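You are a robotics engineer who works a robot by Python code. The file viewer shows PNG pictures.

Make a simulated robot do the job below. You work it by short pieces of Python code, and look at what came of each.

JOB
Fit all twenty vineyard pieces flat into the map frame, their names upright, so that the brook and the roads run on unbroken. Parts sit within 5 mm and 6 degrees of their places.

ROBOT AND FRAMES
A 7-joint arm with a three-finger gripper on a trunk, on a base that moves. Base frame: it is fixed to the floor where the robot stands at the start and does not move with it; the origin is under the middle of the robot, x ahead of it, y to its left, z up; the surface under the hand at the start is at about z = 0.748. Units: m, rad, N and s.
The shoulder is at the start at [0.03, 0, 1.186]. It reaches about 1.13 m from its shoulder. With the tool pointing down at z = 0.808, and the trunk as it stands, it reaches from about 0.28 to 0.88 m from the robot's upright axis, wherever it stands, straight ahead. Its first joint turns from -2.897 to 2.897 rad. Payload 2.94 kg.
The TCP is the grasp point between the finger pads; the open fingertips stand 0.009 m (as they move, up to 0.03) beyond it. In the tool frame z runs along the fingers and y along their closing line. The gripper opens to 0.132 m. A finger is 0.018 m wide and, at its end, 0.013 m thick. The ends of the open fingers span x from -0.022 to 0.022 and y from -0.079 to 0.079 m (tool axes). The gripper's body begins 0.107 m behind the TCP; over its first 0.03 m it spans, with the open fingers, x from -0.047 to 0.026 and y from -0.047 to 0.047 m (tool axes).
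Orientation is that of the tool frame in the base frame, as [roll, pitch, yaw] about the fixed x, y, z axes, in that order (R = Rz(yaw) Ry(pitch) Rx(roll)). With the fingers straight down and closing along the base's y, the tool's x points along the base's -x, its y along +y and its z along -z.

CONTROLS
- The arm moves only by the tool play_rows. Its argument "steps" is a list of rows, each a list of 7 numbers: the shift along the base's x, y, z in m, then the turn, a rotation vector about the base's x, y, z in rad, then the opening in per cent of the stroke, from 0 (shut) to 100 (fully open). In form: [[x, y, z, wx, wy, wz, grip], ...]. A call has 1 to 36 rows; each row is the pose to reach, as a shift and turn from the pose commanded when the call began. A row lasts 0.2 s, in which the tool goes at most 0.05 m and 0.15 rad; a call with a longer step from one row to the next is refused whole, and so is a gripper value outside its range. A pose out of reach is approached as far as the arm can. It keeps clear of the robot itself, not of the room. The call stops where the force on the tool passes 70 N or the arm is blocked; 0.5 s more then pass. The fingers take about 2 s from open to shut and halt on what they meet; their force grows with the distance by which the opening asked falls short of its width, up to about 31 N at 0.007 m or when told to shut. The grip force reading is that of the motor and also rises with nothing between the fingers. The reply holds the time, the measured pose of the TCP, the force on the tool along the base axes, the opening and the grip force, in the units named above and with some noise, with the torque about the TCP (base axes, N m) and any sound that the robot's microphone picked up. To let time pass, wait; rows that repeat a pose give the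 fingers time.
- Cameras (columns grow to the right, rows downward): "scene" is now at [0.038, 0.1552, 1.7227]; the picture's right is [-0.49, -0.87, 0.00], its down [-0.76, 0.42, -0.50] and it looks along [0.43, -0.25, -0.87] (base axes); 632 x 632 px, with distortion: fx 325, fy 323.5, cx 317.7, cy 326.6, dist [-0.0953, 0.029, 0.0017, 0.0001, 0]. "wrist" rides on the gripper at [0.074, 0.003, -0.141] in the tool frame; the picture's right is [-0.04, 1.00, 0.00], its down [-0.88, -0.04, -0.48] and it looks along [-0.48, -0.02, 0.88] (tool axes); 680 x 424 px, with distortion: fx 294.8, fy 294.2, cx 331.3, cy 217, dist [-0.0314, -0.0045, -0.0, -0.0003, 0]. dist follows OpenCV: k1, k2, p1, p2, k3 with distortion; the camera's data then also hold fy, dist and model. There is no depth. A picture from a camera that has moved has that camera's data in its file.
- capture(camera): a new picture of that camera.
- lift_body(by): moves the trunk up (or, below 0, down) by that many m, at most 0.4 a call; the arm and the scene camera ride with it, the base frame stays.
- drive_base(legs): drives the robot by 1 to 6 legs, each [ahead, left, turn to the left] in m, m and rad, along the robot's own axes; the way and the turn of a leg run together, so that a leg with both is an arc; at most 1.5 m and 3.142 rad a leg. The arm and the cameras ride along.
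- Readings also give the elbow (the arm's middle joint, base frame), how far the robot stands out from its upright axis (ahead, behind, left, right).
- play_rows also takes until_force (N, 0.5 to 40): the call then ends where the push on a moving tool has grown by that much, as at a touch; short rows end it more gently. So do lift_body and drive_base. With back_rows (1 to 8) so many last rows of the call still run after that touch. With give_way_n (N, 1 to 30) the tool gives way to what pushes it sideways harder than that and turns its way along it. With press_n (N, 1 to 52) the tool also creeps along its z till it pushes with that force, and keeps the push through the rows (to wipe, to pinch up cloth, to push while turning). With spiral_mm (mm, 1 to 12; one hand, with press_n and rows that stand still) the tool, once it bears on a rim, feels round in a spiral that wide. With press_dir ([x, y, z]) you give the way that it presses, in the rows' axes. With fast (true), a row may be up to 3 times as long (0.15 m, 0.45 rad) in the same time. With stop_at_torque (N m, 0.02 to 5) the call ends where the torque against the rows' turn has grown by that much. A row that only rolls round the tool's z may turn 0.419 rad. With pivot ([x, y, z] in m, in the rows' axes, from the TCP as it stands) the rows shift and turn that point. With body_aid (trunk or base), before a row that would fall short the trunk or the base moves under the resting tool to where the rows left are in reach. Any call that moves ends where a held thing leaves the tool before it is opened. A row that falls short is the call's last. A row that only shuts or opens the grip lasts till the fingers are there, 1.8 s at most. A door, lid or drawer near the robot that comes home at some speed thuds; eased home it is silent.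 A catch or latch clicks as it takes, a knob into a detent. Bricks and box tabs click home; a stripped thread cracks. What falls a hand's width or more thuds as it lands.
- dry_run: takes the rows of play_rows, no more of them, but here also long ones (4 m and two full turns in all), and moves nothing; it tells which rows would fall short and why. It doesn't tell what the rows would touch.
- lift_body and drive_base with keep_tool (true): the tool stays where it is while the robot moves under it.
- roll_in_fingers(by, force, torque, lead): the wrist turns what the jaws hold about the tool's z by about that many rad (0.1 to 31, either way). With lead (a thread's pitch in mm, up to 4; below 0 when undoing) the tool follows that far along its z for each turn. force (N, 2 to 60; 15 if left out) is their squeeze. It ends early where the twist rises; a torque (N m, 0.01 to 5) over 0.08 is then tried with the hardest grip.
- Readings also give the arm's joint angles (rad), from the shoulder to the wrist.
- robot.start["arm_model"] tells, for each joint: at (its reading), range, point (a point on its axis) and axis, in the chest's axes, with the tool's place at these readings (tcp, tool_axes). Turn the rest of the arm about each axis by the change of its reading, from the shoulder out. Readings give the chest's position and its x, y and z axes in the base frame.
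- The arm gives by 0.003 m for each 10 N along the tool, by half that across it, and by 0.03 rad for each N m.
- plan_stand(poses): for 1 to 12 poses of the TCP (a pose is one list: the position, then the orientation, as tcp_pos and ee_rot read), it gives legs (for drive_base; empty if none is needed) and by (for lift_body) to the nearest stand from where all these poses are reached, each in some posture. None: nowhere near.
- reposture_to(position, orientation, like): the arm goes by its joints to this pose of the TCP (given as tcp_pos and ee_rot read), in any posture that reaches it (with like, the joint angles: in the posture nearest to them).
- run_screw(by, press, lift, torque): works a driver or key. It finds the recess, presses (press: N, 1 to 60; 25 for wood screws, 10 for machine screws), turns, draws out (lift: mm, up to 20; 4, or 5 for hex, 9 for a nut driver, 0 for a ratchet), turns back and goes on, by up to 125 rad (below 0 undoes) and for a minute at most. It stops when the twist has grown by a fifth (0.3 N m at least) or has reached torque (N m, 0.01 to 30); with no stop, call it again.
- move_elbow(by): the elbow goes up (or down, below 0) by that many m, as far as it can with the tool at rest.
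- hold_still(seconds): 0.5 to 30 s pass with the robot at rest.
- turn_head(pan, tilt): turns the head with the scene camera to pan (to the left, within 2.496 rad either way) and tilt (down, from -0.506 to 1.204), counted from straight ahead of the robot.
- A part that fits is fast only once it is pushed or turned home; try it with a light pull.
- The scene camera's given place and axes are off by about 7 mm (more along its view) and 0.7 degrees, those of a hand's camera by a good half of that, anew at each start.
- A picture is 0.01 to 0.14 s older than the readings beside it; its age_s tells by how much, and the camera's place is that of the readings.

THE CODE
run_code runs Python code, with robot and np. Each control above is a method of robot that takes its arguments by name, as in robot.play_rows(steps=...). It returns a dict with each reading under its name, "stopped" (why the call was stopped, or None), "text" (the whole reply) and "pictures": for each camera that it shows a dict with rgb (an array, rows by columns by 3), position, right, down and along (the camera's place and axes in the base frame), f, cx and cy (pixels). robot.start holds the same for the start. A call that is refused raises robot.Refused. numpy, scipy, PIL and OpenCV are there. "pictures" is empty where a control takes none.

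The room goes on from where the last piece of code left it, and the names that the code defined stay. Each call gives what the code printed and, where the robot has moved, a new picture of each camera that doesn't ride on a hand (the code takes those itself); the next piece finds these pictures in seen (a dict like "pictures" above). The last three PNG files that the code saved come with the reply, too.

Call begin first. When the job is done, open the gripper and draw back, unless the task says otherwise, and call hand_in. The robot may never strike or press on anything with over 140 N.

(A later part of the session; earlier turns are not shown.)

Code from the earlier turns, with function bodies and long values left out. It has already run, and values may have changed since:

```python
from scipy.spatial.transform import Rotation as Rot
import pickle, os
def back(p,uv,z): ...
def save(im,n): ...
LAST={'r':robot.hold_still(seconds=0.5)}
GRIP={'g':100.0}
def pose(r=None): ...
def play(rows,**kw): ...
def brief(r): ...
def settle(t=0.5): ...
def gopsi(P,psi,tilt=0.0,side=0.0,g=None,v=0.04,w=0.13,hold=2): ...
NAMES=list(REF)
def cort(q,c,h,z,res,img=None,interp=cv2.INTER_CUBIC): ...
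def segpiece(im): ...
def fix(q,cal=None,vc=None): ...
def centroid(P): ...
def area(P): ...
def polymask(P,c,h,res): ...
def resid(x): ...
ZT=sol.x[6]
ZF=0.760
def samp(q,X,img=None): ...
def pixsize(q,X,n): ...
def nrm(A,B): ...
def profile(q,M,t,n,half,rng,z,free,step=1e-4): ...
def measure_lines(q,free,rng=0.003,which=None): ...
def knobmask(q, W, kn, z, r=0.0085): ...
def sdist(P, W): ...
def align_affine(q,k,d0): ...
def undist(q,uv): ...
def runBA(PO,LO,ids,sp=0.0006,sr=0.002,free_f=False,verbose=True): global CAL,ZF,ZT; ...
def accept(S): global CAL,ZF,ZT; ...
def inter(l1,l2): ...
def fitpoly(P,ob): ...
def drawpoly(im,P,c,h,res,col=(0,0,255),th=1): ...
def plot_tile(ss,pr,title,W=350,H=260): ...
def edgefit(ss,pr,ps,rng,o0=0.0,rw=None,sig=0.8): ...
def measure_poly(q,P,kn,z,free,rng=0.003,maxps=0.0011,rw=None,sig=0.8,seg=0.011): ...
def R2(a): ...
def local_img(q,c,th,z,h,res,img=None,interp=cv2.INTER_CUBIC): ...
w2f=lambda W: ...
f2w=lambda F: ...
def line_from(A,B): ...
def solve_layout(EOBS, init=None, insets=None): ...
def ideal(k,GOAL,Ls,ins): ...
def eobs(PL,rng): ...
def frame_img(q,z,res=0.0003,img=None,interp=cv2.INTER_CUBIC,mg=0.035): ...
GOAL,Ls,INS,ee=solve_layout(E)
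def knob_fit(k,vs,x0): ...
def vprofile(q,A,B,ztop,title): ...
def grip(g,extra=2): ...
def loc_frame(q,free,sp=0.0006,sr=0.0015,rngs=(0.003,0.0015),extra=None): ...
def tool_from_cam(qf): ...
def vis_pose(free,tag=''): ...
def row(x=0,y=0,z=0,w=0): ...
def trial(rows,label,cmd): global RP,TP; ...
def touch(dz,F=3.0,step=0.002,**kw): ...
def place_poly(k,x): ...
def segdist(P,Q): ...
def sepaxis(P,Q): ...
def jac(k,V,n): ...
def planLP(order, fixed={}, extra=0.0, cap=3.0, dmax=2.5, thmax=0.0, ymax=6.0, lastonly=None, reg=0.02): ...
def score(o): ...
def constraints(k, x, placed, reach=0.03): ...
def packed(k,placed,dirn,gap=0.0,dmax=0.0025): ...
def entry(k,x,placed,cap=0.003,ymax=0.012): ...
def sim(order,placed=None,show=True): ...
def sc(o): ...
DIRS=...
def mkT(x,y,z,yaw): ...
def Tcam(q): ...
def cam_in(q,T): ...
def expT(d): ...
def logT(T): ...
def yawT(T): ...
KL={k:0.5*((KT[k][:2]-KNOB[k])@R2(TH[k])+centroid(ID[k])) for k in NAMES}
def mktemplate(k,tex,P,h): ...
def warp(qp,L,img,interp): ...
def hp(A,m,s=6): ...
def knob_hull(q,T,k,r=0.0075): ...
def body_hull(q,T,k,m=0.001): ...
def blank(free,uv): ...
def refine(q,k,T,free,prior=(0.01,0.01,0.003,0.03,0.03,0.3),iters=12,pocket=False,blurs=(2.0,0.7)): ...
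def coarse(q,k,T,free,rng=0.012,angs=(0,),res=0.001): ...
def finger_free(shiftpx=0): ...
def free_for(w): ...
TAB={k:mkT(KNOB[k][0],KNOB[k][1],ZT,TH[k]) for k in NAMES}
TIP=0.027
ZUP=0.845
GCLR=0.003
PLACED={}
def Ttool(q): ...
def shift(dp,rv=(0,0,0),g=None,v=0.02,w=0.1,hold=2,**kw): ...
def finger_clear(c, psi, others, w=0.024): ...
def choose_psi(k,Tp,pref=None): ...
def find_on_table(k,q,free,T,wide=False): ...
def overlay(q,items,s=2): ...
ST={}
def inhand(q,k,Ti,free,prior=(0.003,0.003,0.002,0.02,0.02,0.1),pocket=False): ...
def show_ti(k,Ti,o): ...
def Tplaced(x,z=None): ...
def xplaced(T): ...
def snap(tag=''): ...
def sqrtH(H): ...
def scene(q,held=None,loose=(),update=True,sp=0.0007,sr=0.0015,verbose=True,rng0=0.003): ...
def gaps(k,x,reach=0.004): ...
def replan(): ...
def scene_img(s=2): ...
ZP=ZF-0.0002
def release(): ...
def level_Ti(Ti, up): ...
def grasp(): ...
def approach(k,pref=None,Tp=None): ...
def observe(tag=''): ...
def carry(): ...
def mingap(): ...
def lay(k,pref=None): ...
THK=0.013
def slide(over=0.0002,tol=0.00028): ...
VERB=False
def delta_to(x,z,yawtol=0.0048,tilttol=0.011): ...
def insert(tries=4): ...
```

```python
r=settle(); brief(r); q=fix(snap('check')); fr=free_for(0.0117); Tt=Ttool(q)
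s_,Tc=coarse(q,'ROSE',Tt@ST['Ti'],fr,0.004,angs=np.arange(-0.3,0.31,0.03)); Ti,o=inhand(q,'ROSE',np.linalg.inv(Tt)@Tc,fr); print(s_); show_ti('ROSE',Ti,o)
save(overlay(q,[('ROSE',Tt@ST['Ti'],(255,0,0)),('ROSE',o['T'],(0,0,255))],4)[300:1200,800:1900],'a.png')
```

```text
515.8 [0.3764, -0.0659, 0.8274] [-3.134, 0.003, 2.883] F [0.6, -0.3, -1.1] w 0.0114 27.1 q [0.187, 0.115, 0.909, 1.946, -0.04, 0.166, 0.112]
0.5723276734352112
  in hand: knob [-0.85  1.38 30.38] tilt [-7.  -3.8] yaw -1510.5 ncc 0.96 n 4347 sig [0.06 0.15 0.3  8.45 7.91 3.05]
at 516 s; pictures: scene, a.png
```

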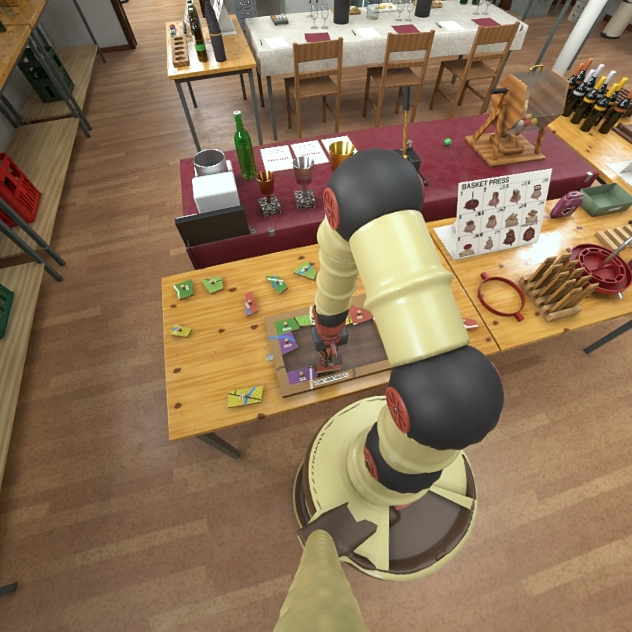

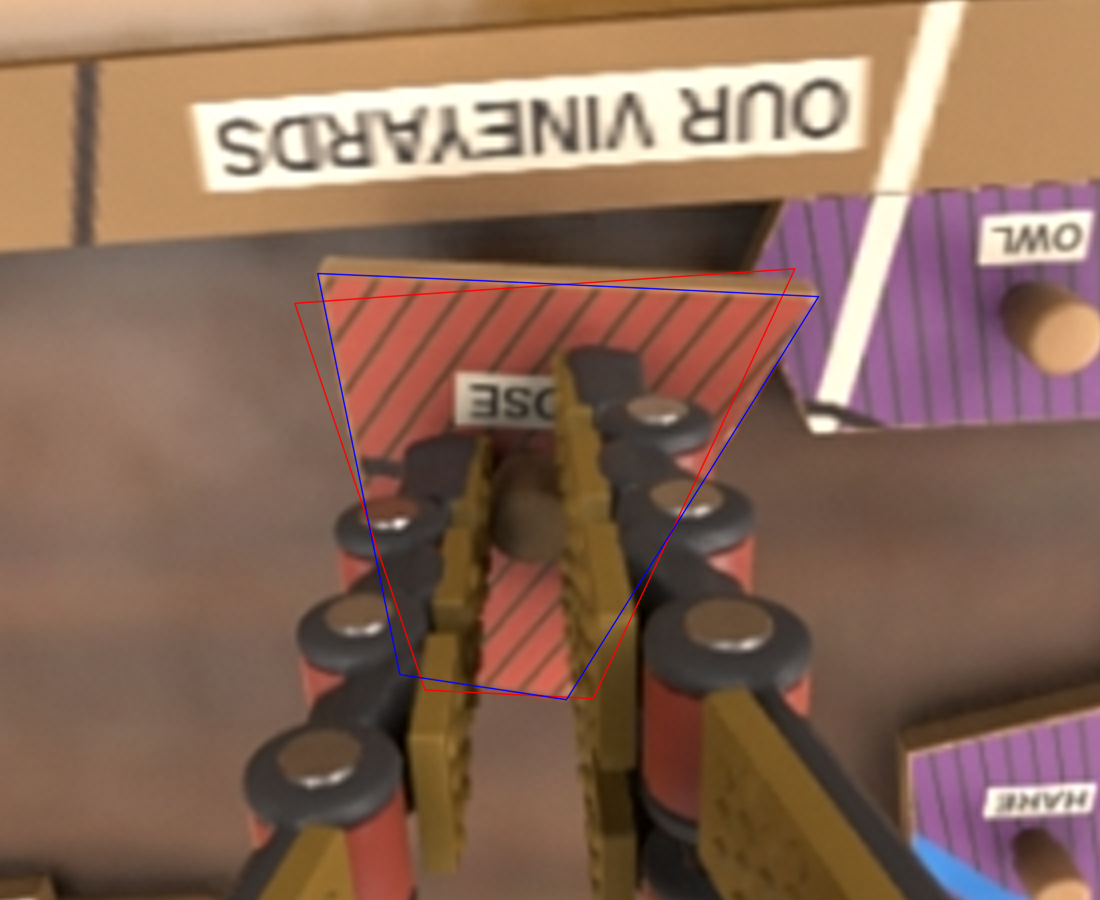

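```python
KX=-0.0002; KY=0.0014
def knob_xy(k,Ti): return Ti[:3,3]+Ti[:3,:2]@KL[k]
def observe(tag=''):
    k=ST['k']; r=settle(); q=snap(tag+' '+k); qf,_=scene(q,held=(k,ST['Ti']),verbose=VERB)
    Tt=Ttool(qf); T0=Tt@ST['Ti']; fr=free_for(0.0117).copy()
    for b_,x in PLACED.items():
        if T0[2,3]<ZP+0.02: blank(fr,knob_hull(qf,Tplaced(x),b_,0.008))
    pr=(0.002,0.002,0.0005,0.001,0.001,0.05)
    Ti,o=inhand(qf,k,level_Ti(ST['Ti'],ST['up']),fr,prior=pr)
    if o['ncc']<0.85:
        s_,Tc=coarse(qf,k,T0,fr,0.003,angs=np.arange(-0.3,0.31,0.03)); Ti2,o2=inhand(qf,k,np.linalg.inv(Tt)@Tc,fr,prior=pr)
        if o2['ncc']>o['ncc']: Ti,o=Ti2,o2
    assert o['ncc']>0.75,('held piece not recognised',o['ncc'])
    slip=logT(np.linalg.inv(ST['Ti'])@Ti); ST['Ti']=Ti; T=Tt@Ti; x=xplaced(T); ST.update(T=T,Tt=Tt,x=x,q=qf,h=T[2,3]-ZP)
    print(' %s: off goal'%tag,np.round((x-GOAL[k])*1e3,2),'h %.2f'%(ST['h']*1e3),'tilt',np.round(T[:2,2]*1e3,0),'slip %.1f'%(slip[5]*1e3),'kx %.2f'%(knob_xy(k,Ti)[0]*1e3),'ncc %.2f'%o['ncc'],'F',r['force'],gaps(k,x,0.0035))
    return x
def centre_on_knob(k,T,maxit=4):
    # fingers are open round the knob: shift until the knob lies on the groove
    for it in range(maxit+1):
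        r=settle(); q=fix(snap('at knob '+k)); Tt=Ttool(q); fr=free_for(r['gripper_width'])
        o=refine(q,k,T,fr,prior=(0.005,0.005,0.0015,0.002,0.002,0.05)); assert o['ncc']>0.8,o['ncc']
        T=o['T']; kn=knob_xy(k,np.linalg.inv(Tt)@T); e=kn-[KX,KY,TIP+GCLR]
        ST.update(Tg=Tt,Tp=T)
        if (abs(e[0])<0.00042 and abs(e[1])<0.0012 and -0.0017<e[2]<0.002) or it==maxit: break
        d=Tt[:3,:3]@(e*0.75); play([[d[0],d[1],d[2]+0.002,0,0,0,GRIP['g']]]*2+[[d[0],d[1],d[2],0,0,0,GRIP['g']]]*2)
    print('  knob off centre',np.round(e*1e3,2),'after',it,'corrections')
ST['Ti']=Ti; observe('high')
xe,c=entry('ROSE',ST['xf'],PLACED,cap=0.007,ymax=0.012); print(xe-ST['xf'],c)
d,rv=delta_to(xe,ZF+THK+0.002); shift([d[0],d[1],-0.002],rv,hold=0); r=touch(d[2]+0.002,4.0,0.004); print(r['stopped']); observe('hover')
r=touch(-(ST['h']+0.001),3.0,0.0015); observe('floor')
```

```text
high: off goal [   3.73    1.65 -114.58] h 35.48 tilt [ 3. 11.] slip -3.0 kx -0.85 ncc 0.95 F [-0.1, 0.4, 0.0] {'Wb': -1.24, 'OWL': -1.5}
[0.01065079 0.00700162 0.        ] 7.0
None
 hover: off goal [ 9.23  7.42 -4.19] h 14.67 tilt [ 0. -0.] slip -2.4 kx -0.80 ncc 0.95 F [1.0, 0.3, 0.3] {}
 floor: off goal [ 8.78  6.5  -9.34] h -0.19 tilt [0. 1.] slip -6.0 kx -0.82 ncc 0.95 F [0.3, -1.5, 2.0] {}
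at 523 s; pictures: scene
```

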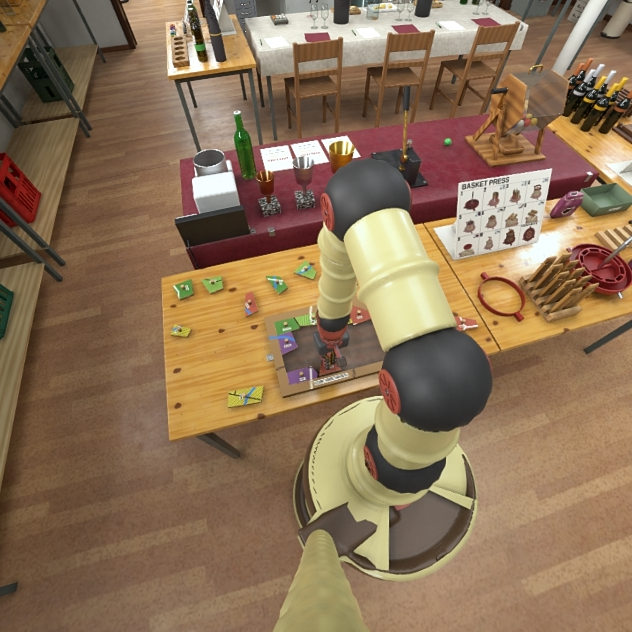

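```python
def close_on_knob():
    k=ST['k']; grip(8,0); grip(0,2); r=settle(); assert 0.009<r['gripper_width']<0.014,r['gripper_width']
    ST['up']=up=pose()[1].T@[0,0,1.]
    q=fix(snap('gripped '+k)); fr=free_for(0.0117); Tt=Ttool(q)
    Ti=np.linalg.inv(ST['Tg'])@ST['Tp']; Ti[:3,3]=np.array([knob_xy(k,Ti)[0],KY,Ti[2,3]])-Ti[:3,:2]@KL[k]; Ti=level_Ti(Ti,up)
    pr=(0.003,0.003,0.002,0.001,0.001,0.1); Ti1,o=inhand(q,k,Ti,fr,prior=pr)
    if o['ncc']<0.85:
        s_,Tc=coarse(q,k,Tt@Ti,fr,0.003,angs=np.arange(-0.3,0.31,0.03)); Ti1,o=inhand(q,k,np.linalg.inv(Tt)@Tc,fr,prior=pr)
    assert o['ncc']>0.8,o['ncc']
    ST['Ti']=Ti1; ST['T']=o['T']; ST['q']=q; print('  gripped: w',r['gripper_width'],'knob',np.round(knob_xy(k,Ti1)*1e3,2),'ncc %.2f'%o['ncc'])
    return r['gripper_width'],knob_xy(k,Ti1)
grip(17,2); centre_on_knob('ROSE',ST['T']); close_on_knob()
shift([0,0,0.0012]); observe('raised'); slide(); release(); save(scene_img(),'a.png')
```

```text
knob off centre [-0.1   0.76  0.  ] after 2 corrections
  gripped: w 0.0108 knob [-0.61  1.35 30.31] ncc 0.95
 raised: off goal [  9.26   7.29 -24.35] h 0.37 tilt [1. 0.] slip -0.4 kx -0.60 ncc 0.95 F [-0.8, 0.2, -0.2] {}
 slid: off goal [-1.21 -0.55 -4.19] h 0.87 tilt [-8. -3.] slip -1.7 kx -0.63 ncc 0.95 F [1.7, -0.7, -1.4] {'Wb': -0.0, 'OWL': 0.02}
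 down: off goal [-1.35 -0.53 -3.72] h -0.05 tilt [-3. -3.] slip 0.1 kx -0.62 ncc 0.95 F [0.5, -1.8, 2.0] {'Wb': 0.03, 'OWL': -0.05}
  scene v198: 26 lines 0.07 px, 5/8 pieces, vc [ 0.1 -0.7 -0.5 -0.2 -0.2  1.5] moved ROSE [ 0.22 -0.1   0.24] 
 LAID ROSE off goal [-1.13 -0.63 -3.48] dz -0.36 tilt [ 2.6 -3.9] ncc 0.98 {'Wb': -0.06, 'OWL': 0.17}
at 541 s; pictures: scene, a.png
```

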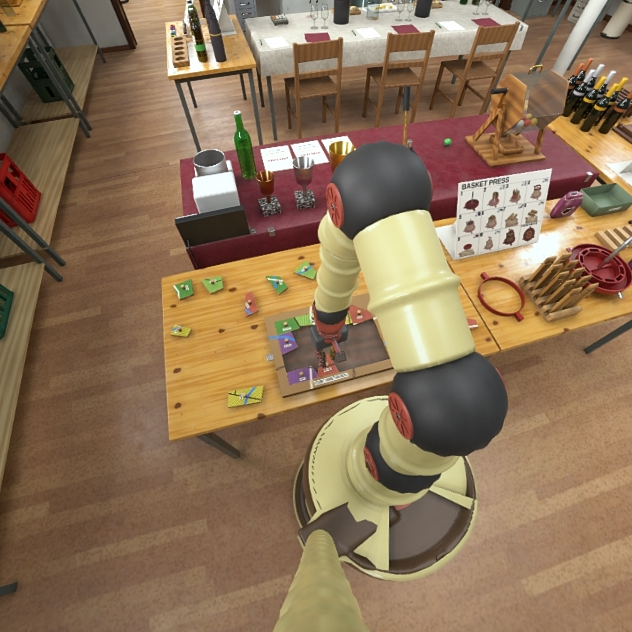

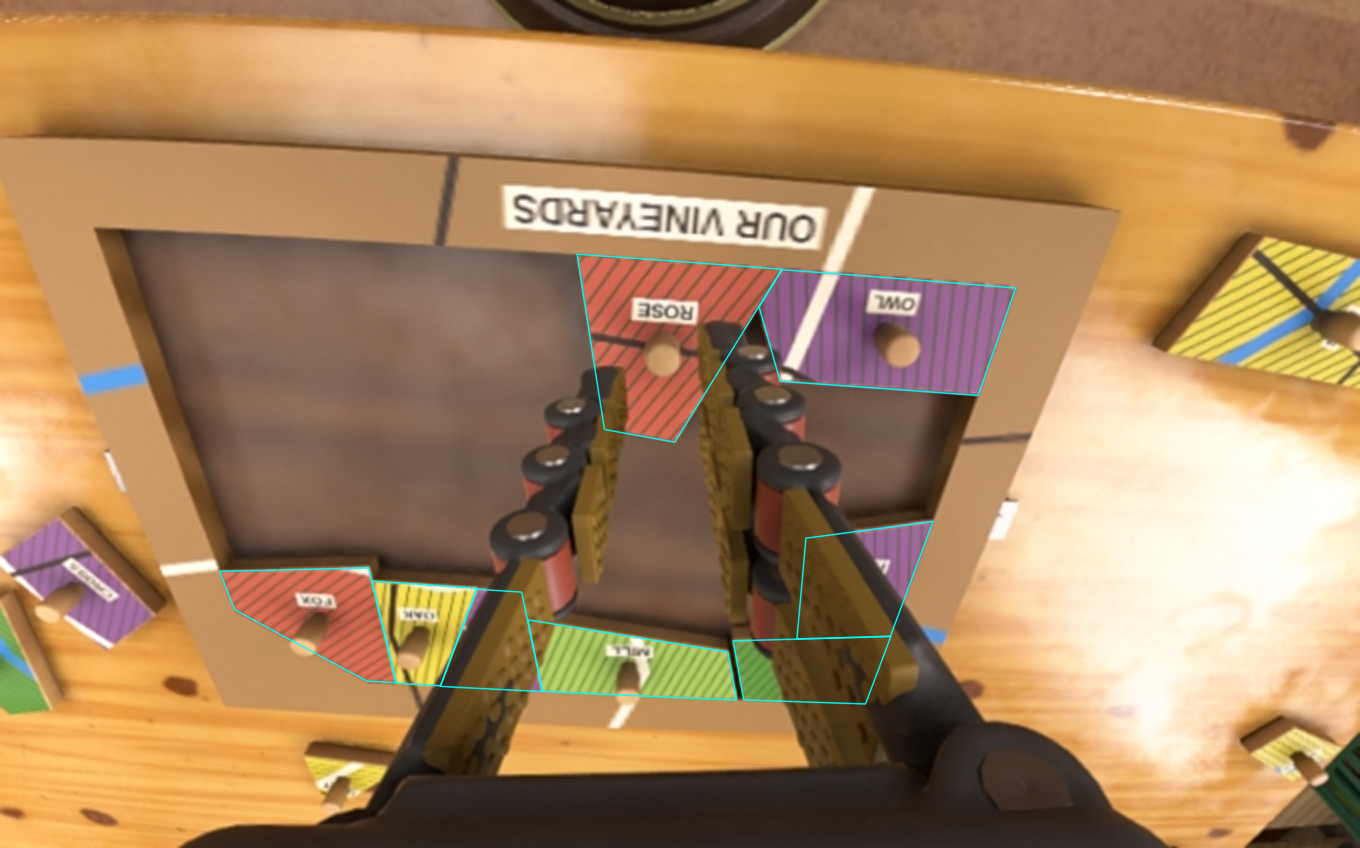

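```python
KX=-0.0004
E_=back(ST['q'],[[100,10],[300,18],[500,33],[660,55]],ZT-0.011); print(w2f(E_[:,:2]))
for b_ in [(0,0),(0.05,0.17),(0.06,0.17),(0.055,0.19)]:
    print(b_,'edge dist',np.mean(w2f(E_[:,:2])[:,1])-w2f(np.array(b_))[1],{k:round(float(np.linalg.norm(TAB[k][:2,3]-b_)),3) for k in NAMES if k not in PLACED})
poses=[]
for k in ('SAND','CLAY','PLUM','BEE'):
    for z in (0.783,0.845): poses.append([float(TAB[k][0,3]),float(TAB[k][1,3]),z,3.1416,0.0,3.1416])
print(robot.plan_stand(poses=poses))
print(LAST['r']['text'])
```

```text
[[ 0.29438824 -0.06718348]
 [ 0.15844891 -0.06898946]
 [ 0.01986214 -0.07126411]
 [-0.10837955 -0.07168719]]
(0, 0) edge dist 0.2804993264793939 {'CROSS': 0.604, 'HILL': 0.636, 'BEE': 0.703, 'LIME': 0.72, 'PLUM': 0.835, 'WELL': 0.793, 'LARK': 0.77, 'MOON': 0.731, 'STONE': 0.813, 'SUN': 0.466, 'CLAY': 0.899, 'SAND': 0.955}
(0.05, 0.17) edge dist 0.2717008568902644 {'CROSS': 0.695, 'HILL': 0.775, 'BEE': 0.801, 'LIME': 0.771, 'PLUM': 0.875, 'WELL': 0.806, 'LARK': 0.755, 'MOON': 0.688, 'STONE': 0.713, 'SUN': 0.368, 'CLAY': 0.838, 'SAND': 0.874}
(0.06, 0.17) edge dist 0.2619789321767799 {'CROSS': 0.689, 'HILL': 0.772, 'BEE': 0.795, 'LIME': 0.763, 'PLUM': 0.867, 'WELL': 0.797, 'LARK': 0.746, 'MOON': 0.678, 'STONE': 0.703, 'SUN': 0.358, 'CLAY': 0.828, 'SAND': 0.864}
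(0.055, 0.19) edge dist 0.2715235597074389 {'CROSS': 0.708, 'HILL': 0.792, 'BEE': 0.815, 'LIME': 0.78, 'PLUM': 0.883, 'WELL': 0.81, 'LARK': 0.757, 'MOON': 0.687, 'STONE': 0.704, 'SUN': 0.361, 'CLAY': 0.833, 'SAND': 0.868}
{'stopped': None, 'text': 'legs: [[0.225, 0.15, 0.0]]\nby: 0.1', 'legs': [[0.225, 0.15, 0.0]], 'by': 0.1, 'pictures': {}}
time_s: 541.5
tcp_pos: [0.3753, -0.0613, 0.8438]
ee_rot: [3.138, 0.001, 3.019]
force: [-0.5, -0.3, -0.4]
ft_torque: [0.02, 0.04, 0.02]
gripper_width: 0.0226
gripper_force: 0.1
joint angles: [0.182, 0.086, 0.871, 1.99, 0.031, 0.192, -0.089]
elbow: [0.2529, -0.0417, 1.5116]
joints allow a turn about the tool's z of: [5.76, -2.793]
trunk travel left (down, up): [-0.258, 0.282]
robot x, y, heading: [-0.0014, 0.002, -0.001]
stands out: [0.429, 0.27, 0.273, 0.27]
chest position: [0.004, -0.0004, 1.1937]
chest axes: [[1.0, 0.0, -0.0033], [0.0, 1.0, -0.0004], [0.0033, 0.0004, 1.0]]
head pan, tilt: [-0.511, 1.045]
at 541 s; pictures: scene
```

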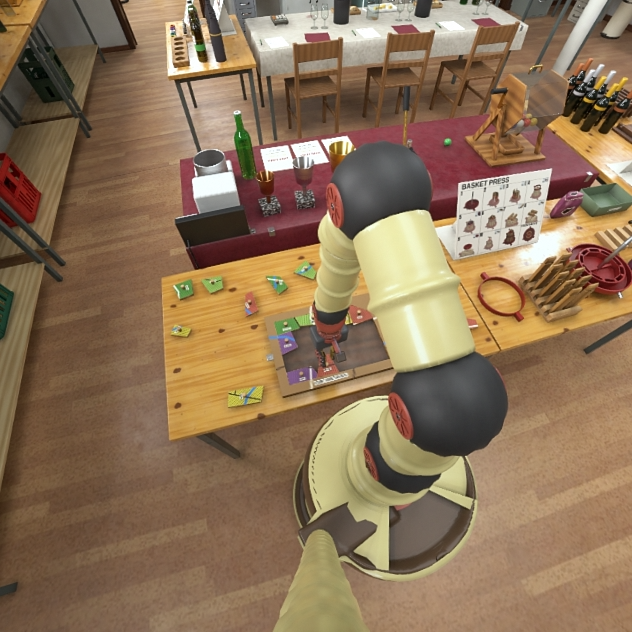

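```python
shift([0.04,0,0.045])
r=robot.drive_base(legs=[[0.072,0.28,0.0]]); LAST['r']=r; print(r['text'])
c=f2w([0.17,0.12]); gopsi([c[0],c[1],0.87],-0.236,g=27); r=settle(); brief(r)
q=snap('after drive'); qf=fix(q,vc=np.zeros(6))
ST['q']=qf; ST.pop('T',None); save(scene_img(),'a.png')
```

```text
time_s: 545.5
tcp_pos: [0.4858, 0.222, 0.8889]
ee_rot: [3.138, -0.001, 3.015]
force: [0.4, 0.0, -1.2]
ft_torque: [-0.02, 0.0, 0.02]
gripper_width: 0.0226
gripper_force: 0.0
joint angles: [0.162, 0.063, 0.784, 1.953, 0.017, 0.339, -0.054]
elbow: [0.3067, 0.2491, 1.5344]
trunk travel left (down, up): [-0.258, 0.282]
robot x, y, heading: [0.071, 0.2781, -0.007]
stands out: [0.472, 0.273, 0.274, 0.27]
chest position: [0.0748, 0.2853, 1.1937]
chest axes: [[1.0, -0.0037, -0.0038], [0.0037, 1.0, -0.0008], [0.0038, 0.0008, 1.0]]
head pan, tilt: [-0.511, 1.045]
549.3 [0.4551, -0.1212, 0.8699] [3.14, 0.005, 2.91] F [0.4, 0.8, 0.2] w 0.0355 0.1 q [0.852, 0.36, 0.684, 1.585, 0.012, 0.506, -0.634]
at 549 s; pictures: scene, a.png
```

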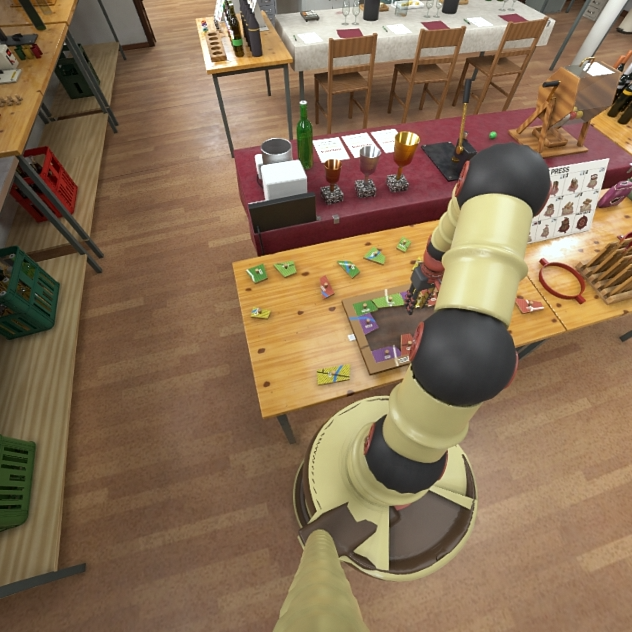

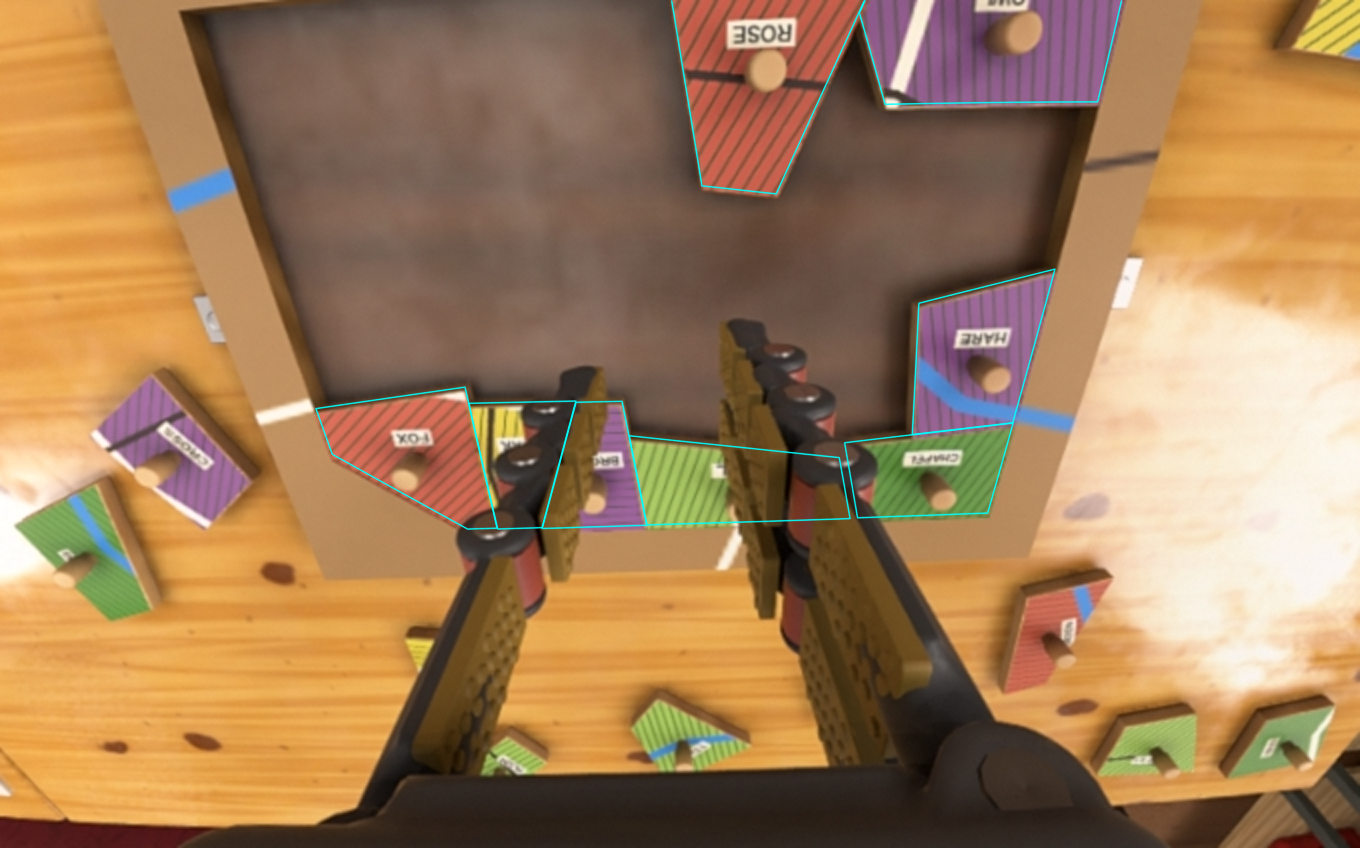

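```python
scene(q,update=False,sp=0.002,sr=0.003)
for uv,ps in [((0.12,0.13),0.4),((0.22,0.13),-0.9)]:
    c=f2w(uv); gopsi([c[0],c[1],0.86],ps); settle(); scene(snap('after drive'),sp=0.002,sr=0.003)
def grasp():
    k=ST['k']
    for t in range(3):
        centre_on_knob(k,ST['Tp']); w,kn=close_on_knob()
        if w<=0.01125 and abs(kn[0]-KX)<0.00075: break
        if t<2: print('  regrip'); grip(22,2); ST['Tp']=ST['T']
    shift([0,0,0.008],v=0.004,hold=0); shift([0,0,ZUP-LAST['r']['tcp_pos'][2]],hold=1)
    assert 0.009<LAST['r']['gripper_width']<0.014
lay('SAND')
```

```text
scene v199: 16 lines 0.01 px, 8/8 pieces, vc [-1.4  0.1 -1.7  1.   0.4  0.5]  
  scene v200: 10 lines 0.07 px, 7/8 pieces, vc [-0.1  0.8 -1.  -0.9 -0.2  0.7]  
  scene v201: 14 lines 0.03 px, 6/8 pieces, vc [ 0.4  0.  -0.3 -1.4  1.2 -1.2]  
SAND psi pick 1.54 place -0.24 clear 36 79 mm
 found ncc 0.93/0.99 moved [ 0.   0.7  0.9 -3.  -2.5  0. ]
  knob off centre [-0.28  0.22 -0.07] after 0 corrections
  gripped: w 0.0113 knob [-1.15  1.38 29.78] ncc 0.97
  regrip
  knob off centre [ 0.4  -0.19  1.17] after 2 corrections
  gripped: w 0.0115 knob [-0.08  1.39 30.28] ncc 0.97
  regrip
  knob off centre [0.42 0.21 0.77] after 1 corrections
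  gripped: w 0.011 knob [-0.05  1.43 30.47] ncc 0.98
 target [0.69 0.2  0.  ] entry [-3.  -3.3  0. ] room 3.00
 high: off goal [-2.54 -3.75 61.32] h 34.96 tilt [ 6. -5.] slip 56.9 kx -0.30 ncc 0.98 F [0.3, 0.2, -0.1] {'Wr': 0.97, 'FOX': 1.22}
 hover: off goal [-2.54 -2.07  0.94] h 14.20 tilt [-0. -2.] slip 0.6 kx -0.30 ncc 0.97 F [-0.3, -0.4, -0.2] {'Wr': 3.19, 'FOX': 1.92}
 in: off goal [-3.24 -3.18  3.41] h 0.13 tilt [-0. -2.] slip 2.2 kx -0.30 ncc 0.97 F [-1.2, 0.2, -0.3] {'FOX': 2.87}
 slid: off goal [ 0.78  1.   -0.61] h 1.35 tilt [ 1. -6.] slip -0.7 kx -0.31 ncc 0.97 F [-0.4, 2.5, -1.1] {'Wr': -0.12, 'FOX': 0.11}
 down: off goal [ 0.81  1.05 -0.67] h 0.85 tilt [ 1. -5.] slip -0.1 kx -0.32 ncc 0.97 F [-0.1, 2.8, 1.2] {'Wr': -0.15, 'FOX': 0.06}
  scene v217: 6 lines 0.03 px, 6/9 pieces, vc [ 0.2  0.6 -0.9 -0.5  0.3  0.2] moved SAND [-0.02 -0.03 -0.65] 
 LAID SAND off goal [ 0.79  1.02 -1.32] dz -0.20 tilt [3.  5.7] ncc 0.99 {'Wr': -0.15, 'FOX': 0.17}
at 604 s; pictures: scene, a.png
```

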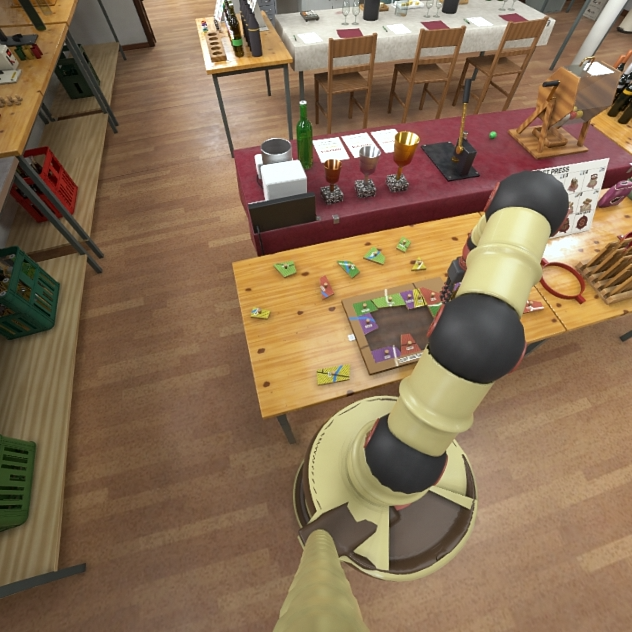

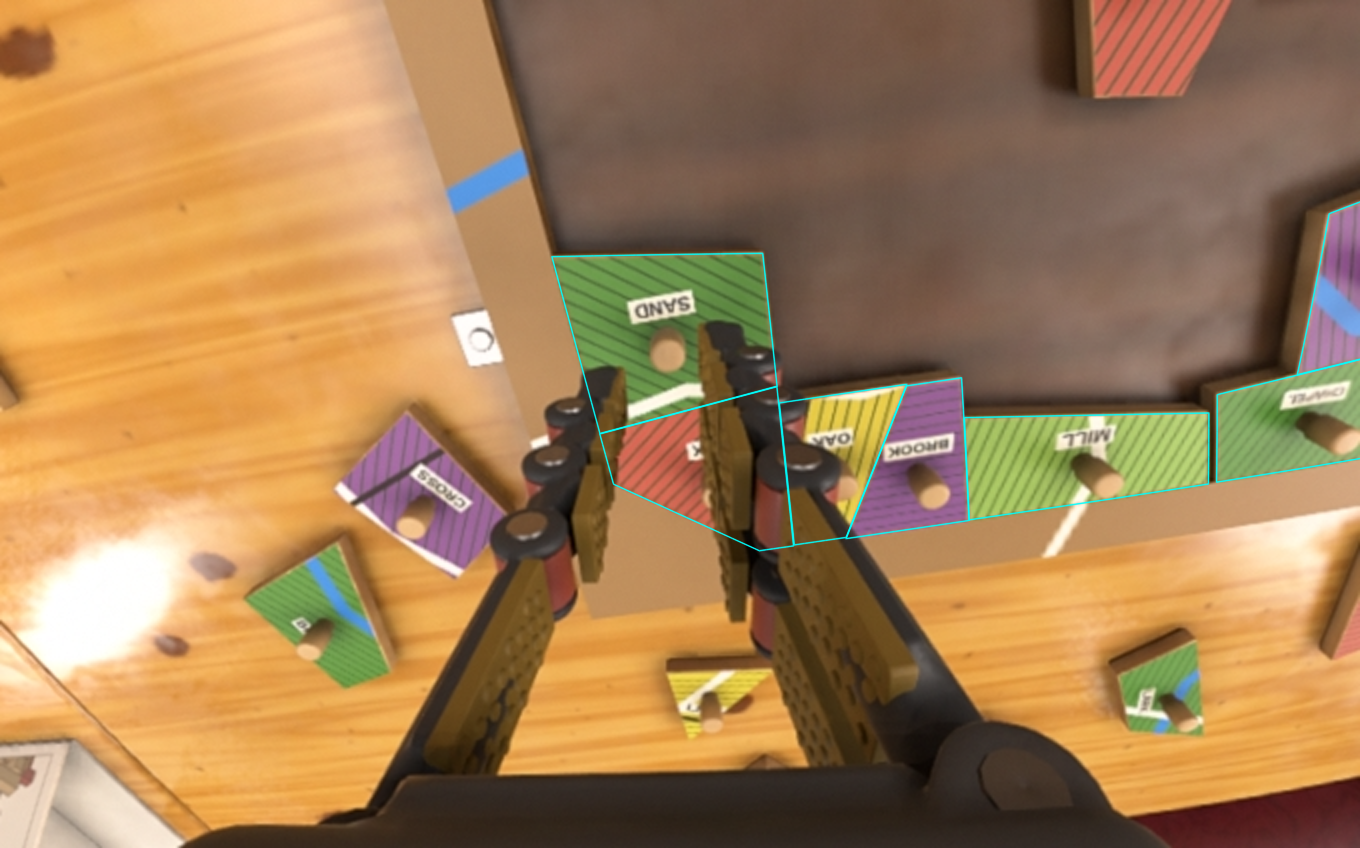

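```python
lay('CLAY')
```

```text
CLAY psi pick 2.53 place -0.59 clear 31 130 mm
 found ncc 0.90/0.99 moved [ 0.6 -0.3 -0.  -0.3  1.9 -1.1]
  knob off centre [ 0.19 -0.12  0.08] after 1 corrections
  gripped: w 0.0104 knob [-0.22  1.4  30.  ] ncc 0.98
 target [-0.69 -0.92  0.  ] entry [12.   2.7  0. ] room 2.81
 high: off goal [9.3  1.23 3.9 ] h 36.66 tilt [-1. -4.] slip 0.4 kx -0.22 ncc 0.98 F [-0.1, -0.3, -0.2] {'OWL': 2.03, 'HARE': 2.79}
 hover: off goal [12.06  2.68  4.11] h 14.73 tilt [-2. -3.] slip 0.0 kx -0.23 ncc 0.98 F [-0.2, 0.7, -0.2] {'HARE': 2.07}
 in: off goal [11.74  2.38  4.15] h 0.87 tilt [-2. -3.] slip 0.1 kx -0.23 ncc 0.98 F [-0.1, -0.2, 0.0] {'OWL': 3.19, 'HARE': 2.28}
 slid: off goal [-0.85 -0.17  4.66] h 1.42 tilt [-1. -4.] slip 0.2 kx -0.25 ncc 0.98 F [-0.2, -0.7, -0.7] {'Wl': -0.3, 'OWL': 0.55, 'HARE': 1.85}
 slid: off goal [-0.85 -1.2   5.84] h 0.43 tilt [-2. -4.] slip 0.7 kx -0.24 ncc 0.98 F [-1.5, -0.9, 0.4] {'Wl': -0.34, 'OWL': -0.42, 'HARE': 2.82}
 slid: off goal [-0.79 -1.28  5.75] h 0.61 tilt [-5. -4.] slip 7.4 kx -0.31 ncc 0.98 F [2.7, -0.8, -0.1] {'Wl': -0.28, 'OWL': -0.45, 'HARE': 2.92}
 slid: off goal [-0.56 -1.23  5.73] h 0.19 tilt [-1. -4.] slip 0.5 kx -0.30 ncc 0.98 F [0.8, 1.2, 0.9] {'Wl': -0.04, 'OWL': -0.39, 'HARE': 2.91}
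  scene v229: 21 lines 0.05 px, 4/10 pieces, vc [ 0.8  0.3 -0.6 -1.1 -0.3  0.8] moved CLAY [ 0.05 -0.01  1.47] 
 LAID CLAY off goal [-0.51 -1.24  7.2 ] dz 0.08 tilt [-0.7 -1.1] ncc 0.99 {'Wl': -0.04, 'OWL': -0.47, 'HARE': 2.9}
at 648 s; pictures: scene, a.png
```

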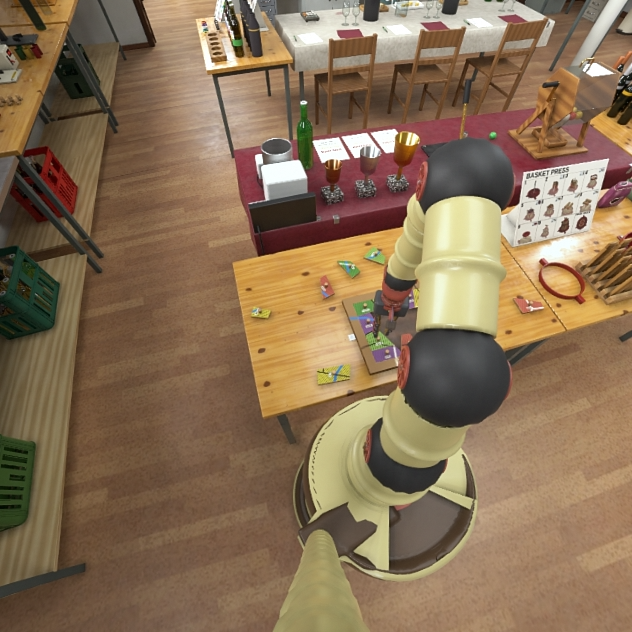

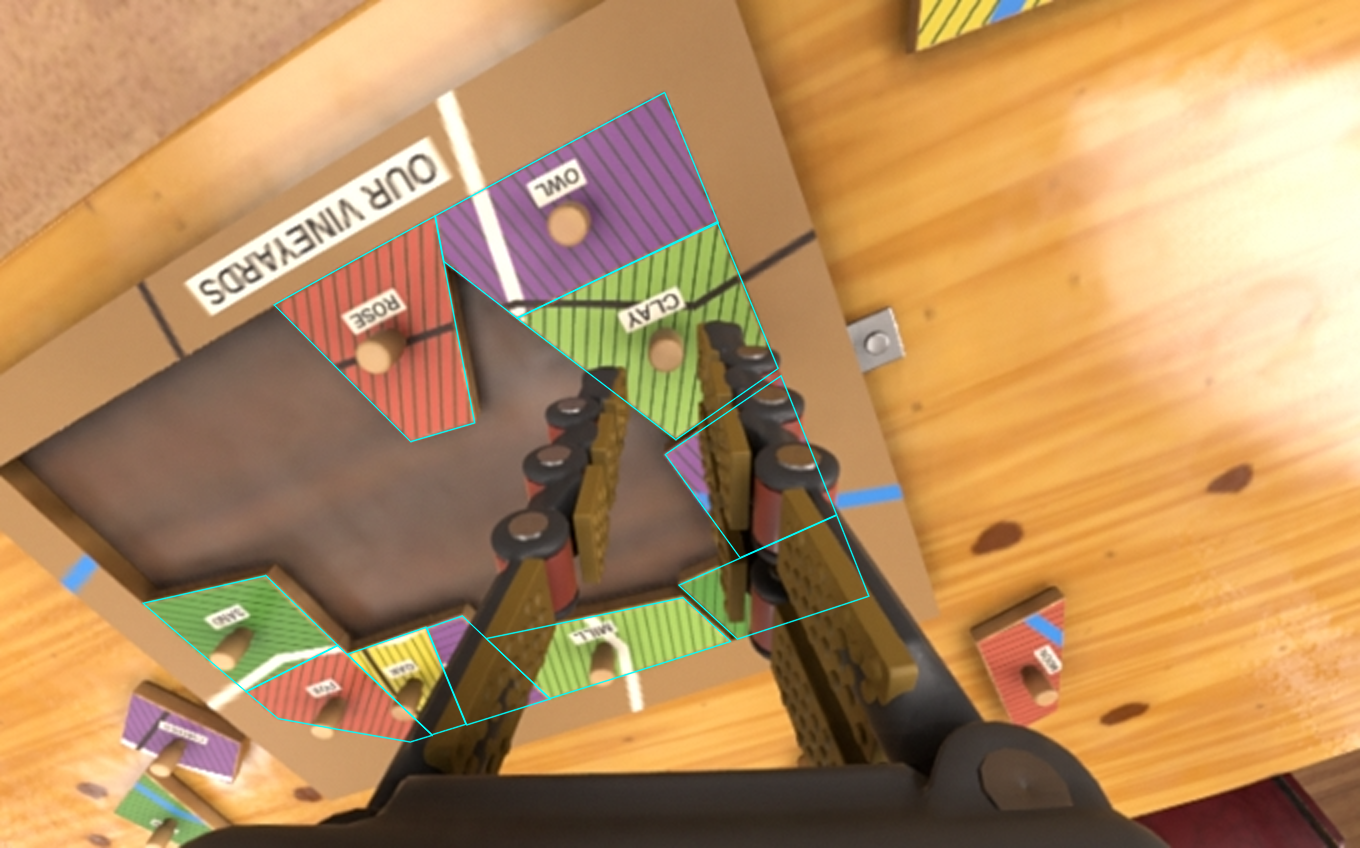

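```python
gopsi([0.55,0.15,0.89],-0.236)
r=robot.drive_base(legs=[[-0.07,-0.278,0.0]]); LAST['r']=r; print(r['stopped'],r['robot x, y, heading'],r['tcp_pos'])
c=f2w([0.17,0.12]); gopsi([c[0],c[1],0.86],-0.236,g=27); settle(); scene(snap('after drive'),sp=0.002,sr=0.003)
lay('CROSS')
```

```text
None [0.0032, 0.0015, -0.004] [0.4793, -0.1313, 0.8912]
  scene v230: 11 lines 0.02 px, 10/10 pieces, vc [ 0.9 -0.4 -1.  -1.3  0.5 -0.9] moved SAND [0.28 0.05 0.17] 
CROSS psi pick -1.25 place -0.24 clear 36 78 mm
 found ncc 0.88/0.99 moved [ 0.6 -0.4  0.2 -0.2 -2.3  0.5]
  knob off centre [ 0.33 -0.28 -0.34] after 1 corrections
  gripped: w 0.0108 knob [-0.14  1.48 29.46] ncc 0.98
 target [1.58 0.75 0.  ] entry [-3.  -2.9  0. ] room 3.00
 high: off goal [-1.58 -0.78 16.1 ] h 35.43 tilt [-9. -8.] slip 18.9 kx -0.28 ncc 0.98 F [-1.0, 0.0, -0.8] {'FOX': 3.42, 'OAK': 1.12, 'BROOK': 2.6, 'SAND': 2.54}
 hover: off goal [-2.82 -2.38  3.33] h 16.08 tilt [-1.  3.] slip 1.3 kx -0.29 ncc 0.98 F [-0.8, 0.1, -0.3] {'OAK': 3.13}
 in: off goal [-2.44 -2.81  4.79] h 0.98 tilt [-0.  3.] slip 1.3 kx -0.31 ncc 0.98 F [-0.2, 0.1, 0.2] {'OAK': 3.48}
 slid: off goal [1.21 1.18 3.36] h 1.11 tilt [0. 2.] slip -0.2 kx -0.31 ncc 0.98 F [-0.8, 0.4, -0.6] {'FOX': 0.33, 'OAK': -0.29, 'BROOK': 0.41, 'SAND': 0.18}
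 down: off goal [1.33 1.16 2.48] h 0.78 tilt [-1.  1.] slip -0.1 kx -0.31 ncc 0.98 F [0.8, 3.1, 0.7] {'FOX': 0.18, 'OAK': -0.21, 'BROOK': 0.42, 'SAND': 0.1}
  scene v240: 13 lines 0.03 px, 9/11 pieces, vc [ 0.8  0.3 -0.8 -0.4 -0.8  1.1] moved CROSS [ 0.01 -0.13 -4.98] 
 LAID CROSS off goal [ 1.34  1.03 -2.5 ] dz -0.04 tilt [7.1 1.8] ncc 0.99 {'FOX': 0.08, 'OAK': -0.09, 'BROOK': 0.4, 'SAND': 0.11}
at 686 s; pictures: scene, a.png
```

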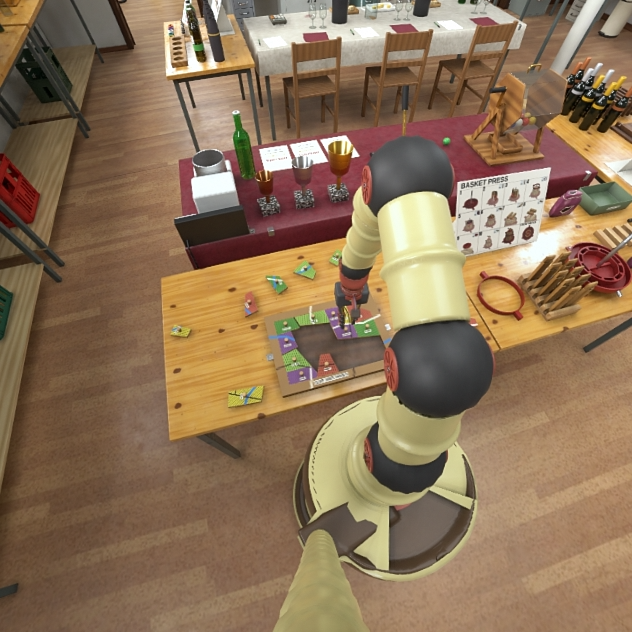

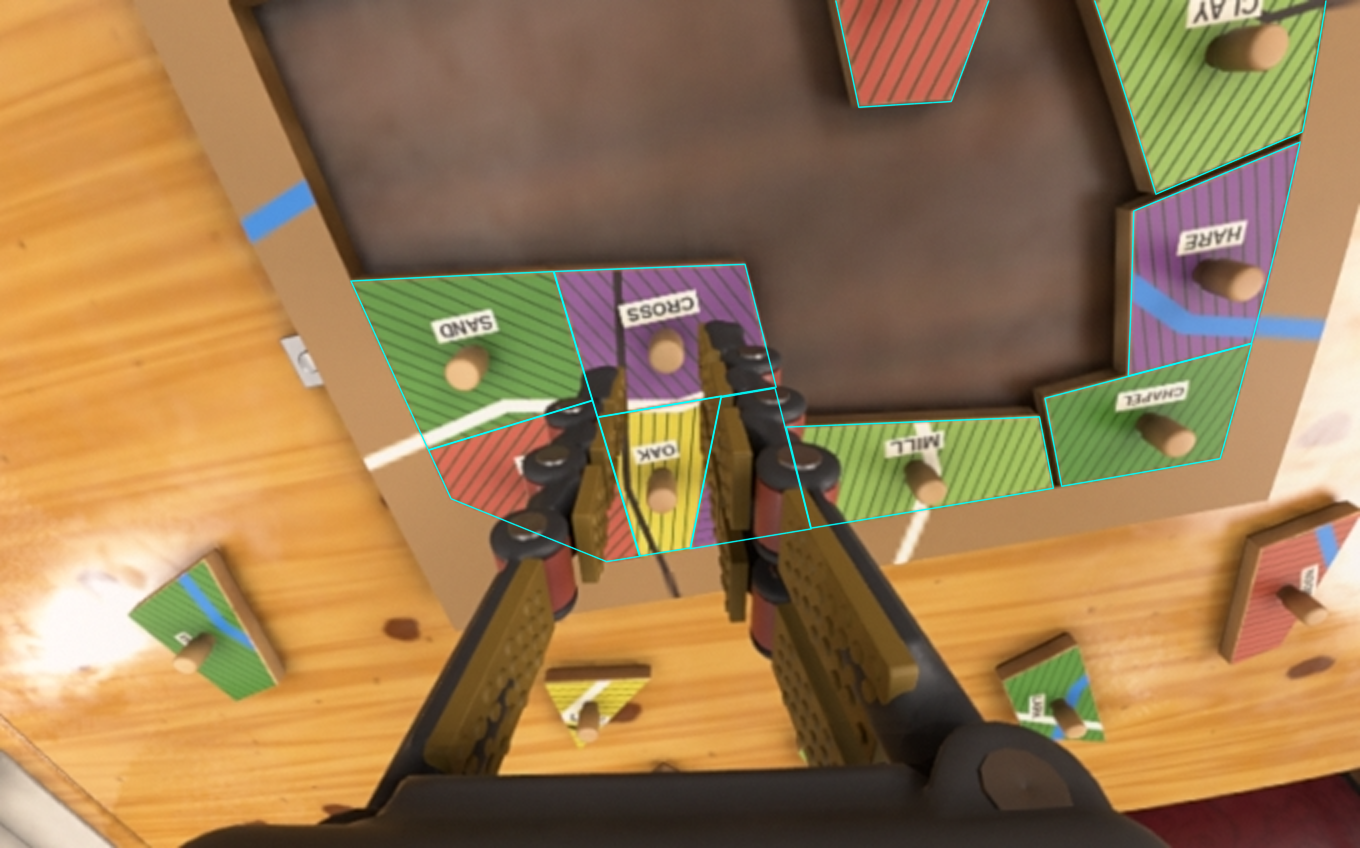

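```python
lay('MOON'); os.replace('a.png','b.png'); lay('BEE')
```

```text
MOON psi pick -1.55 place -0.24 clear 24 99 mm
 found ncc 0.94/0.99 moved [-1.4  1.4  1.2 -0.8  0.2  1. ]
  knob off centre [-0.17 -0.61  0.2 ] after 1 corrections
  gripped: w 0.0112 knob [-0.71  1.32 30.05] ncc 0.98
 target [0.69 1.58 0.  ] entry [-3.  -2.5  0. ] room 3.00
 high: off goal [ -3.81  -0.11 -41.45] h 33.90 tilt [-4. -9.] slip -44.5 kx -0.56 ncc 0.98 F [-0.1, 0.1, 0.7] {'SAND': 0.97, 'CROSS': 0.24}
 hover: off goal [-1.94 -1.91 -7.77] h 16.89 tilt [ 2. -2.] slip -1.3 kx -0.55 ncc 0.98 F [-0.3, -0.3, 0.2] {'Wr': 2.52}
 align: off goal [-2.16 -0.65  0.27] h 14.13 tilt [ 2. -3.] slip -1.0 kx -0.55 ncc 0.98 F [0.2, 0.4, 0.0] {'Wr': 2.84, 'SAND': 2.68, 'CROSS': 2.68}
 in: off goal [-1.58 -0.84 -0.78] h 1.05 tilt [ 2. -3.] slip -0.8 kx -0.55 ncc 0.98 F [-0.2, -0.8, -0.4] {'Wr': 2.26, 'SAND': 2.73, 'CROSS': 2.74}
 slid: off goal [ 0.43  1.7  -1.53] h 1.00 tilt [ 2. -3.] slip -0.7 kx -0.55 ncc 0.98 F [0.3, -0.5, 0.5] {'Wr': 0.24, 'SAND': -0.11, 'CROSS': -0.07}
 down: off goal [ 0.66  1.68 -1.82] h 0.17 tilt [ 2. -3.] slip -0.5 kx -0.55 ncc 0.98 F [-0.3, 0.4, 0.6] {'Wr': 0.0, 'SAND': -0.13, 'CROSS': -0.11}
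  scene v251: 16 lines 0.02 px, 6/12 pieces, vc [ 0.  -0.5 -1.   0.4  0.3  0.4] moved MOON [-0.83 -0.01  1.9 ] 
 LAID MOON off goal [-0.17  1.67  0.08] dz -0.35 tilt [10.2  0.2] ncc 0.99 {'Wr': 0.85, 'SAND': 0.13, 'CROSS': 0.11}
BEE psi pick 1.61 place -0.24 clear 19 179 mm
 found ncc 0.87/0.98 moved [ 1.1 -1.3  0.6 -0.3 -0.  -0.9]
  knob off centre [-0.06 -0.48  1.05] after 1 corrections
  gripped: w 0.011 knob [ 0.06  1.41 30.18] ncc 0.95
 target [ 0.69 -0.69  0.  ] entry [-8.5  3.   0. ] room 3.00
 high: off goal [-8.33  3.44 39.4 ] h 34.61 tilt [8. 5.] slip 29.2 kx -0.07 ncc 0.95 F [0.4, 0.7, -0.5] {'Wb': 2.84, 'MOON': 0.61}
 hover: off goal [-6.25  2.83 -3.2 ] h 16.04 tilt [2. 8.] slip 1.2 kx -0.11 ncc 0.96 F [0.1, -0.4, -1.0] {'Wb': 3.37, 'MOON': 1.74}
 in: off goal [-6.16  2.27 -2.28] h 1.42 tilt [1. 8.] slip 0.8 kx -0.15 ncc 0.95 F [-0.8, -0.2, -0.8] {'Wb': 2.85, 'MOON': 2.31}
 slid: off goal [ 0.42 -0.58 -1.46] h 0.52 tilt [-0.  8.] slip 1.4 kx -0.13 ncc 0.95 F [0.9, 0.3, -0.3] {'Wr': 0.26, 'Wb': 0.04, 'MOON': 2.33}
 down: off goal [ 0.61 -0.59 -1.28] h -0.05 tilt [1. 8.] slip 0.3 kx -0.13 ncc 0.95 F [0.6, 1.1, 0.1] {'Wr': 0.07, 'Wb': 0.04, 'MOON': 2.28}
  scene v261: 9 lines 0.03 px, 6/13 pieces, vc [ 0.5  0.4 -1.1 -0.1 -0.2 -0.3] moved BEE [-0.57  0.18  4.05] 
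 LAID BEE off goal [ 0.04 -0.41  2.77] dz 0.07 tilt [ 1.1 12.6] ncc 0.98 {'Wr': 0.57, 'Wb': 0.18, 'MOON': 2.3}
at 755 s; pictures: scene, b.png, a.png
```

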